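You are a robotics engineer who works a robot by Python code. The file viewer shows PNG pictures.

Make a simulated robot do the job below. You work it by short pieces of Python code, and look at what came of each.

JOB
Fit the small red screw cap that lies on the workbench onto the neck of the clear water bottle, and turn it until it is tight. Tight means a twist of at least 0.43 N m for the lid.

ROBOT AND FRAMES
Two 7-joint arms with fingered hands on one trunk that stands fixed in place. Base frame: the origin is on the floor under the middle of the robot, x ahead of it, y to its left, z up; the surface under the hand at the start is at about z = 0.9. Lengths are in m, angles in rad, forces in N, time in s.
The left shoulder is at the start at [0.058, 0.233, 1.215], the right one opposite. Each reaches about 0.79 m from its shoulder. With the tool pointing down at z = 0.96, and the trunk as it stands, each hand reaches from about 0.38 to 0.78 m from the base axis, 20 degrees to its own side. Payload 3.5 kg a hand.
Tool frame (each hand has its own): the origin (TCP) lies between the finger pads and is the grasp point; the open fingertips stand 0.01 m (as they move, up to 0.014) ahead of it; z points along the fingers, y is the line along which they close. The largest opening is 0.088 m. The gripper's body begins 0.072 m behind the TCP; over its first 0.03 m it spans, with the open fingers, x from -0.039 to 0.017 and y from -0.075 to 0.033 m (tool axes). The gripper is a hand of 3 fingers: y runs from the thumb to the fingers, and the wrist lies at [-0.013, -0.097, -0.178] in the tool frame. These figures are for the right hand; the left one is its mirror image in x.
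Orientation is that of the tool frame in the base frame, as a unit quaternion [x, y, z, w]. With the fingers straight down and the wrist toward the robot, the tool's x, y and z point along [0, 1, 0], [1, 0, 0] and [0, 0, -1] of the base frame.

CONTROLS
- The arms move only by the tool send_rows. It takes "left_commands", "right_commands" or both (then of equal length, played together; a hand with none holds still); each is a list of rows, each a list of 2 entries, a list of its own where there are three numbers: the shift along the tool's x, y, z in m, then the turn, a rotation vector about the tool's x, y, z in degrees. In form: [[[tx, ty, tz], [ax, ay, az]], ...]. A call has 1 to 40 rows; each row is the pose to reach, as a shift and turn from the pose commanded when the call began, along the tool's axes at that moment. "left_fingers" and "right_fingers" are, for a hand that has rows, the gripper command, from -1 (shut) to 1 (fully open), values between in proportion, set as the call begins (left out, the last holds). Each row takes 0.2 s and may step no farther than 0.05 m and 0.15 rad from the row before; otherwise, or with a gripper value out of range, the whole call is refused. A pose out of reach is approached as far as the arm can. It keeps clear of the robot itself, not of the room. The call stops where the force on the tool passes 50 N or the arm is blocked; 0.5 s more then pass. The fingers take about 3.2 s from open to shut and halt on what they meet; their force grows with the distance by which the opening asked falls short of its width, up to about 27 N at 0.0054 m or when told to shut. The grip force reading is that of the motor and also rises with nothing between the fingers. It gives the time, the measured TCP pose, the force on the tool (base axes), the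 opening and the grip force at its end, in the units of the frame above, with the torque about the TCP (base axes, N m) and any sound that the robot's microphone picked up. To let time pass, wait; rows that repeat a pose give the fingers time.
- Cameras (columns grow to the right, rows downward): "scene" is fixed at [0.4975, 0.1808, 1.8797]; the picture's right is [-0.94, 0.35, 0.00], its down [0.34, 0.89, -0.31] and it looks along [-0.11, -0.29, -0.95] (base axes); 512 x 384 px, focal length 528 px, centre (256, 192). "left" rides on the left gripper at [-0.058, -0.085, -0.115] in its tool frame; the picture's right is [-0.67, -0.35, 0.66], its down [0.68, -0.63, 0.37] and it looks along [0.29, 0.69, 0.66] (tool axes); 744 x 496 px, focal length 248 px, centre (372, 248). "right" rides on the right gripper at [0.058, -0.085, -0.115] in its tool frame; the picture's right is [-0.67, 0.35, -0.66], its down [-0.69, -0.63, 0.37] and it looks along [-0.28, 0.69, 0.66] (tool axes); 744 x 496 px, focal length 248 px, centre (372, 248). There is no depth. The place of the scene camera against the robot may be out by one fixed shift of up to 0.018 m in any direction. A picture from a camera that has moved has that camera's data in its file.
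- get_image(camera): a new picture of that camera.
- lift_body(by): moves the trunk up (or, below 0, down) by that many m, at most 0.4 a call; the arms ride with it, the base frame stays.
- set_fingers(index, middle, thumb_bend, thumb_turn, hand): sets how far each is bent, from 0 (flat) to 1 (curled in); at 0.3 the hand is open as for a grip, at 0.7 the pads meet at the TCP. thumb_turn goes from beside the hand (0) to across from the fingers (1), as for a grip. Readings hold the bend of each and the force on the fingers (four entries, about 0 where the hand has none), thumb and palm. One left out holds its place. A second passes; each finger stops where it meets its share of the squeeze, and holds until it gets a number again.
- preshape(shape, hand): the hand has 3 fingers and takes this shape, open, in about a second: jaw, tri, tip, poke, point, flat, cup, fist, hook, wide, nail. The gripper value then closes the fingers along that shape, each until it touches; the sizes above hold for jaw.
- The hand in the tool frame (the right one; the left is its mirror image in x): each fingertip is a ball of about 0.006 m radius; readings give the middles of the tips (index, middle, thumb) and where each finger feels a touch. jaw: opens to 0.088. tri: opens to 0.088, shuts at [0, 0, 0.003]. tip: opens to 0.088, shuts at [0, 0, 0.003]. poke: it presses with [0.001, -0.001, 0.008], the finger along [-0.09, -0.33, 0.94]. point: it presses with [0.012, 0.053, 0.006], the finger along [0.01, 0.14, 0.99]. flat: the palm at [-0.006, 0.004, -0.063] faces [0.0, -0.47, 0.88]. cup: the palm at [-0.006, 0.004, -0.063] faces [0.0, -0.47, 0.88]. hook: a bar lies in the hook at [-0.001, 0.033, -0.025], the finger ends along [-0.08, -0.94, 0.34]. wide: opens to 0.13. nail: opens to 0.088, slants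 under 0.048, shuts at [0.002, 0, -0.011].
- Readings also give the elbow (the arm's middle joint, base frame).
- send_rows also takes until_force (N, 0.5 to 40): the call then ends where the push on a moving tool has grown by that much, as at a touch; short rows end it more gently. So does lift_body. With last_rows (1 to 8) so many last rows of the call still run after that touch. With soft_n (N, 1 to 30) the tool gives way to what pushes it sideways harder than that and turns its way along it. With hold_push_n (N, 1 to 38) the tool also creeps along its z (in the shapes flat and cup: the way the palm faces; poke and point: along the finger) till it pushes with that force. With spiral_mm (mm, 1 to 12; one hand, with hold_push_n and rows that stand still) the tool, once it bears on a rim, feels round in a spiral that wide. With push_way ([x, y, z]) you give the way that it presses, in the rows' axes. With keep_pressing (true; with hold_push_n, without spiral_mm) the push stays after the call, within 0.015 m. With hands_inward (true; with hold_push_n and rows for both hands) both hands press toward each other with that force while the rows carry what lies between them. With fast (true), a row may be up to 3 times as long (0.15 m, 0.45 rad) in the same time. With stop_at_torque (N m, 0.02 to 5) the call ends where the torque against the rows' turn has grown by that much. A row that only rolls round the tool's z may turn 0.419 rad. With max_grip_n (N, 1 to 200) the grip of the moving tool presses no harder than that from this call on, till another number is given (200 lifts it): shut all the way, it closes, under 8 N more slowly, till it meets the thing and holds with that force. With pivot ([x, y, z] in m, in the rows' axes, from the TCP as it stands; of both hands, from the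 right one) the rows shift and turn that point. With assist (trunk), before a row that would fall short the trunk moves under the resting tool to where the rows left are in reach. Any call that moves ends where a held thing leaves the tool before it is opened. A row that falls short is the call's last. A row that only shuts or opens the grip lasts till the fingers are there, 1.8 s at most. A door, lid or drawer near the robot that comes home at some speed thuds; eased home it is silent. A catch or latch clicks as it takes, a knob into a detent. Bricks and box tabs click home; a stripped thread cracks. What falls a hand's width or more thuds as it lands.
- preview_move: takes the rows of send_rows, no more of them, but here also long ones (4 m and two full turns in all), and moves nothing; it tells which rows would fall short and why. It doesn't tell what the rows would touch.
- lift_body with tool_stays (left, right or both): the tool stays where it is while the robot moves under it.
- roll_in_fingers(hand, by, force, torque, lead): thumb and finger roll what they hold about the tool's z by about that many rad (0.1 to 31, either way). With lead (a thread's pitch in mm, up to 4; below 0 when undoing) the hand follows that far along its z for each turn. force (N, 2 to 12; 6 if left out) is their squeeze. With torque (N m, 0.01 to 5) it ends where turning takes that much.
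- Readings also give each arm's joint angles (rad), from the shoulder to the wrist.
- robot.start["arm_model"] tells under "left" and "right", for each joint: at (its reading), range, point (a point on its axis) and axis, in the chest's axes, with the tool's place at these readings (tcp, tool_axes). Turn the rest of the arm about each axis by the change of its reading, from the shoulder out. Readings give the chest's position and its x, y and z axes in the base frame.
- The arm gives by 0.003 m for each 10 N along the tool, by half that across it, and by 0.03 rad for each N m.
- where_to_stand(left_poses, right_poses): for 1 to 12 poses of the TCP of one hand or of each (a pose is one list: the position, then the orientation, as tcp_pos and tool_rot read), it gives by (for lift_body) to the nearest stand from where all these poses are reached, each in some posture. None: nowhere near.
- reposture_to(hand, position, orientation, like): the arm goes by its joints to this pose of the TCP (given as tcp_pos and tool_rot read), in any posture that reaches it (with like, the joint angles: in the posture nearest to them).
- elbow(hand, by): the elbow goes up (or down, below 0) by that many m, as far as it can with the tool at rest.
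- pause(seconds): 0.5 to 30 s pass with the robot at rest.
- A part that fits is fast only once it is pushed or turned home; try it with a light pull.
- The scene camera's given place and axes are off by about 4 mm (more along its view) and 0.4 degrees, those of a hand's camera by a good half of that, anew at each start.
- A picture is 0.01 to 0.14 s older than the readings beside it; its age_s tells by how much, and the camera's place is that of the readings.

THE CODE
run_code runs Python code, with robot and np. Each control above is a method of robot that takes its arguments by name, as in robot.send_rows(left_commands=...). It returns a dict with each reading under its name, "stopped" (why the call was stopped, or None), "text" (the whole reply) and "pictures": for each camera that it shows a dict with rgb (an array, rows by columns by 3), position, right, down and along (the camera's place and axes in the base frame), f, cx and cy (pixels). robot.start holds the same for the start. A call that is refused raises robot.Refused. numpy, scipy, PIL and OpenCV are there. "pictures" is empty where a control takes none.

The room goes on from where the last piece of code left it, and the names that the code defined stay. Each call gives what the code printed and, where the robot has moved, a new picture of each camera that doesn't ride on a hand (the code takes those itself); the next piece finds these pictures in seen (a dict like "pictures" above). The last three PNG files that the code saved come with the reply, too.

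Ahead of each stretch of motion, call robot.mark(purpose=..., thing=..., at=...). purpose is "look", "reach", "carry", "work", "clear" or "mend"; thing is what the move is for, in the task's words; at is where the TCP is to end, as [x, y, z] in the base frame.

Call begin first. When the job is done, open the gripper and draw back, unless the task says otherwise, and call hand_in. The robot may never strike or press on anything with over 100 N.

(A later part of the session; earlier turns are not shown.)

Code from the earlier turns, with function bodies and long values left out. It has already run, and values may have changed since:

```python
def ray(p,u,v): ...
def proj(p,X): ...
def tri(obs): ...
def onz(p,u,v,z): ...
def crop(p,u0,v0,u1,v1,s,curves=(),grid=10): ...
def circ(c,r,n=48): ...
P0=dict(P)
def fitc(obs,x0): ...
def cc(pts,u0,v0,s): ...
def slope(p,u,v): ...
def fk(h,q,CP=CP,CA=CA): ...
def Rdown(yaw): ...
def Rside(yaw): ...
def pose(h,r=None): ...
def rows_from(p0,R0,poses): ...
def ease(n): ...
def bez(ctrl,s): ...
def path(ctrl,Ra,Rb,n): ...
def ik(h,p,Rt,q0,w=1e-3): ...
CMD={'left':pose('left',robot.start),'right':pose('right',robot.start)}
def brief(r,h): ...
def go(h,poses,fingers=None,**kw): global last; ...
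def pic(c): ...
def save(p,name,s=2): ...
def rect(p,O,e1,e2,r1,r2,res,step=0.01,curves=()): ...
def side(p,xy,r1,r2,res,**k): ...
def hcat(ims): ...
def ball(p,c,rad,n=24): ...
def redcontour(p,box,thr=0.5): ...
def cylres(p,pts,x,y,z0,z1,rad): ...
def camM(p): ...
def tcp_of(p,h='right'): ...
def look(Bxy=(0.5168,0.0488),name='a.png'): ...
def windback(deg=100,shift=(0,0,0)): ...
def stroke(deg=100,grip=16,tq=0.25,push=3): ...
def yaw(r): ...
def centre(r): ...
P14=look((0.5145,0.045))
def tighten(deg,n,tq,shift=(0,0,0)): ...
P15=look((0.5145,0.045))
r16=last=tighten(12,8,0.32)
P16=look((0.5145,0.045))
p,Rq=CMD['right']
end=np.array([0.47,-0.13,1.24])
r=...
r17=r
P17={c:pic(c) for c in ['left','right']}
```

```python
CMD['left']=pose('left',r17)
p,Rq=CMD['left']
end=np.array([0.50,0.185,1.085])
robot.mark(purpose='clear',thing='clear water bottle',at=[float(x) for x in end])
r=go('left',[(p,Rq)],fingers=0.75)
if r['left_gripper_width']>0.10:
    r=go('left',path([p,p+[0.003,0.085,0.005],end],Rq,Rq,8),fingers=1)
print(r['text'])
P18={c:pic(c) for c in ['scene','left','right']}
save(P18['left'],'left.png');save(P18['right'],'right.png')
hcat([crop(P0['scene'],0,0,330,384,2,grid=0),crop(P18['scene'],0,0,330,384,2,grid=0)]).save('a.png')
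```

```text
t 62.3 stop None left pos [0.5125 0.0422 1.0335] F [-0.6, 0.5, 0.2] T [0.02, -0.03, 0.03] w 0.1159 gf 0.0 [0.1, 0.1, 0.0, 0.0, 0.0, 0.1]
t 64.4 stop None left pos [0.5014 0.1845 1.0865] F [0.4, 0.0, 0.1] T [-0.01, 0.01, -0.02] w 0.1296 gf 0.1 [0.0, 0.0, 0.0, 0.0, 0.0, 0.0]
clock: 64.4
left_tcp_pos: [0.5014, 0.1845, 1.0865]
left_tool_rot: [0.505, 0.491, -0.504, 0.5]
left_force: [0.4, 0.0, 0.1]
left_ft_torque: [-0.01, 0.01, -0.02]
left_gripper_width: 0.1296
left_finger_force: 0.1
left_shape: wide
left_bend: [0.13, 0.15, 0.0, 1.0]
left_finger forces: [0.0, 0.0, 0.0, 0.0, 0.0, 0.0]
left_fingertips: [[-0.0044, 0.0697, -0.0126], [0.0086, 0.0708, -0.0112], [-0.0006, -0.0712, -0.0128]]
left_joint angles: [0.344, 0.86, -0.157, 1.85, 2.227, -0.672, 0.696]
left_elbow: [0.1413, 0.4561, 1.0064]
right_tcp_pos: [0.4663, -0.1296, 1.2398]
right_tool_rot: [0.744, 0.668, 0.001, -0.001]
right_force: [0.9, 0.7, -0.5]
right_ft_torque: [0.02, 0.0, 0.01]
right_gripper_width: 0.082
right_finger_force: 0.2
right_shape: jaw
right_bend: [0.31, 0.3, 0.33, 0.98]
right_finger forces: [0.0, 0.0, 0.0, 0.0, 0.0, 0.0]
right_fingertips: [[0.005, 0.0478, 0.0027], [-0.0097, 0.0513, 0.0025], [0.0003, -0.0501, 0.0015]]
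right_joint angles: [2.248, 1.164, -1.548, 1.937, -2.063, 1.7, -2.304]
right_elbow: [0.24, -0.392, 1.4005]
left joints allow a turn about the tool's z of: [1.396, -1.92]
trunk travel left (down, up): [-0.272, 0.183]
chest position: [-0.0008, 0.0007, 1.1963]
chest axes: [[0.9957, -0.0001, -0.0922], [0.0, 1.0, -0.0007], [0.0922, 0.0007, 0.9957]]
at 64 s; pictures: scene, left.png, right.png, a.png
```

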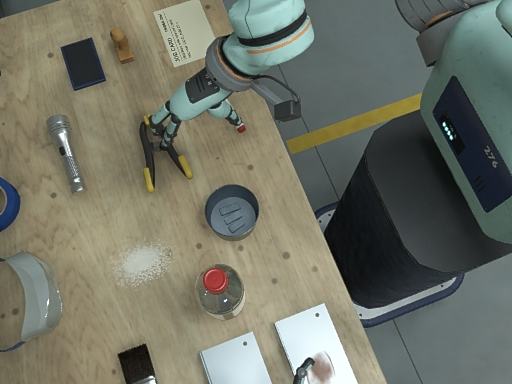

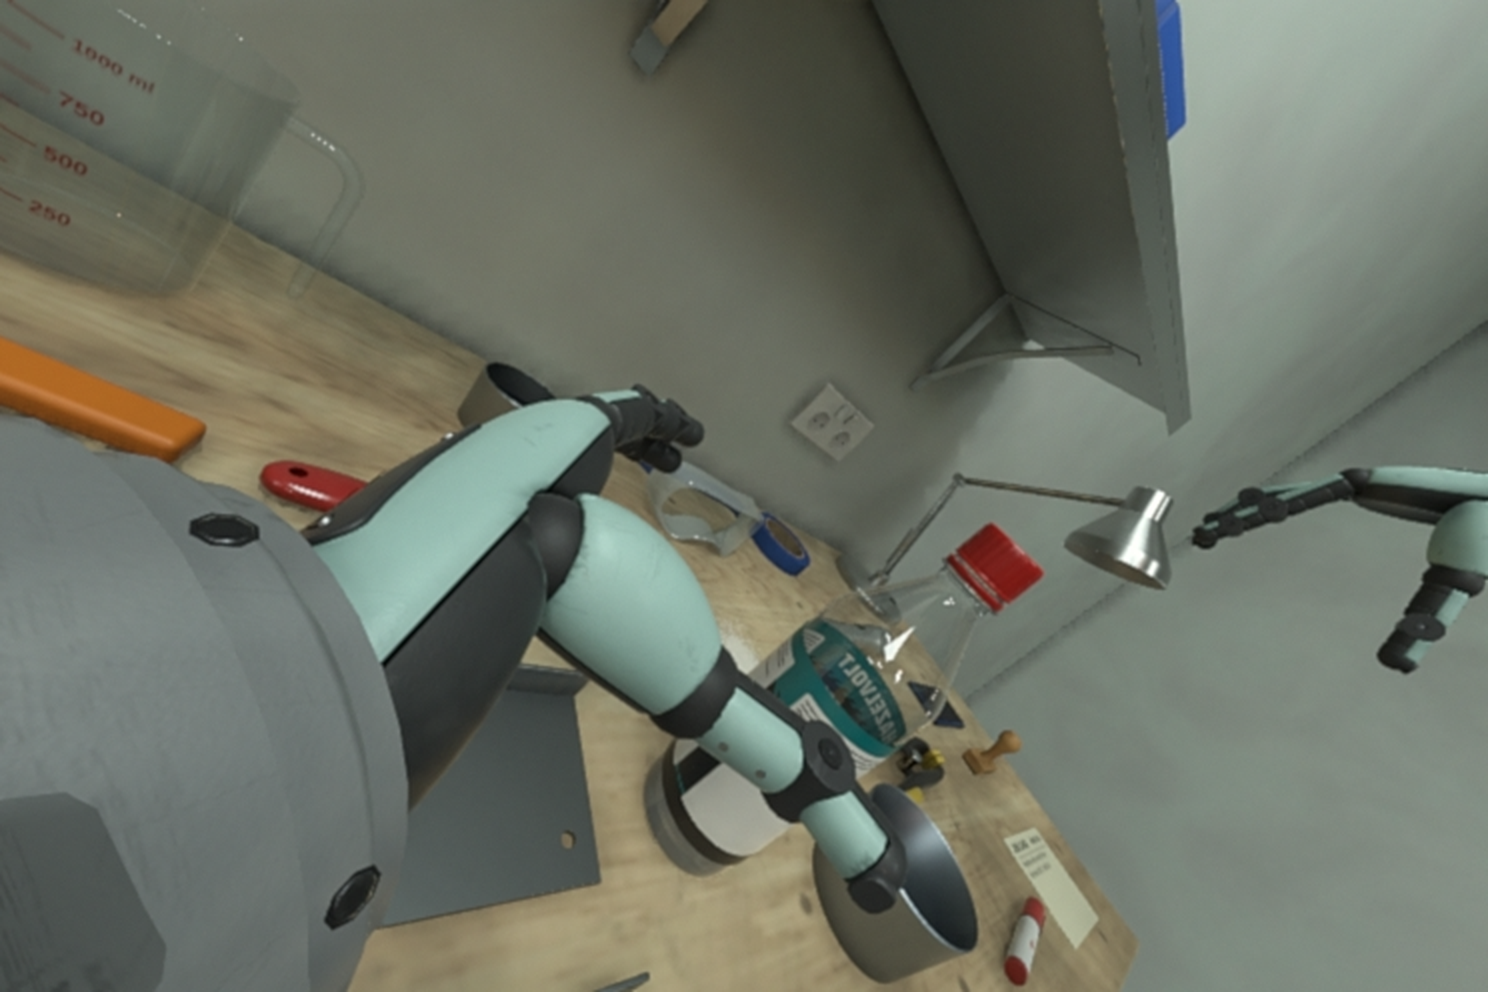

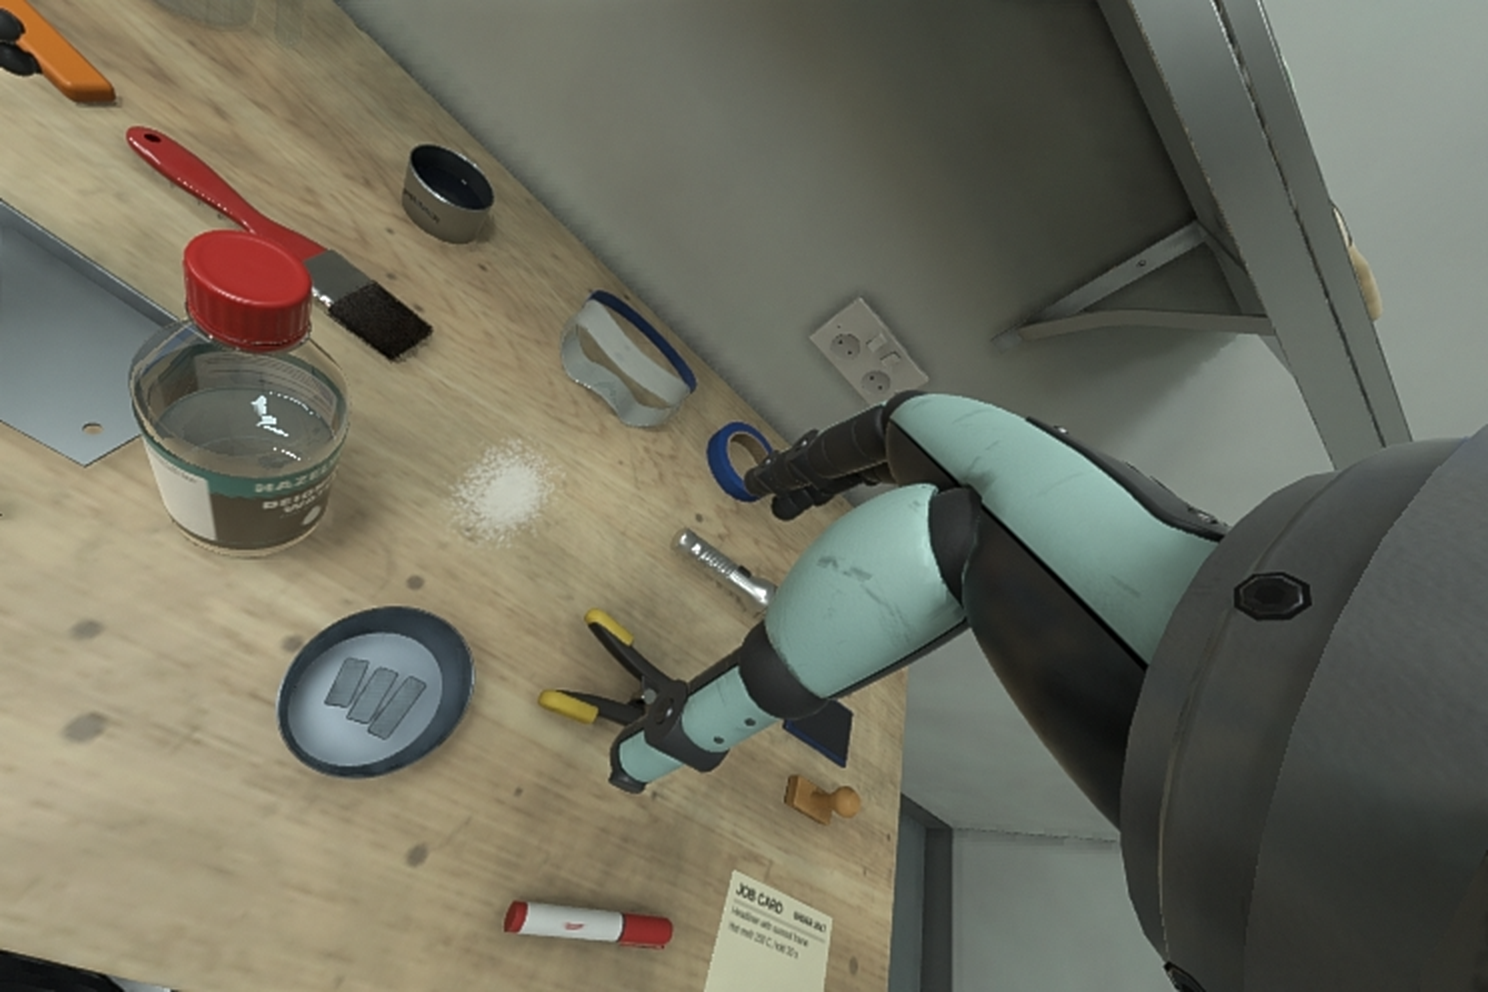

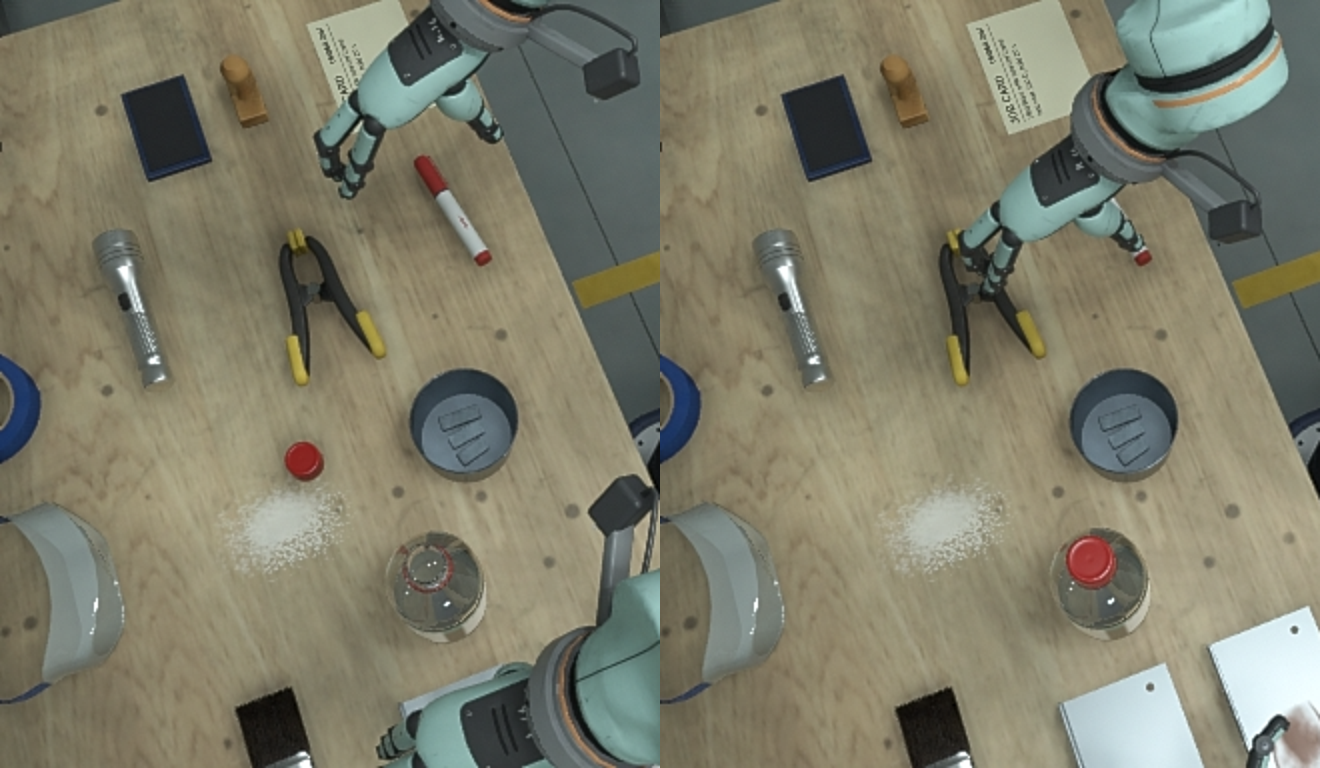

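Request:
hand_in()

```text
Handed in.
```

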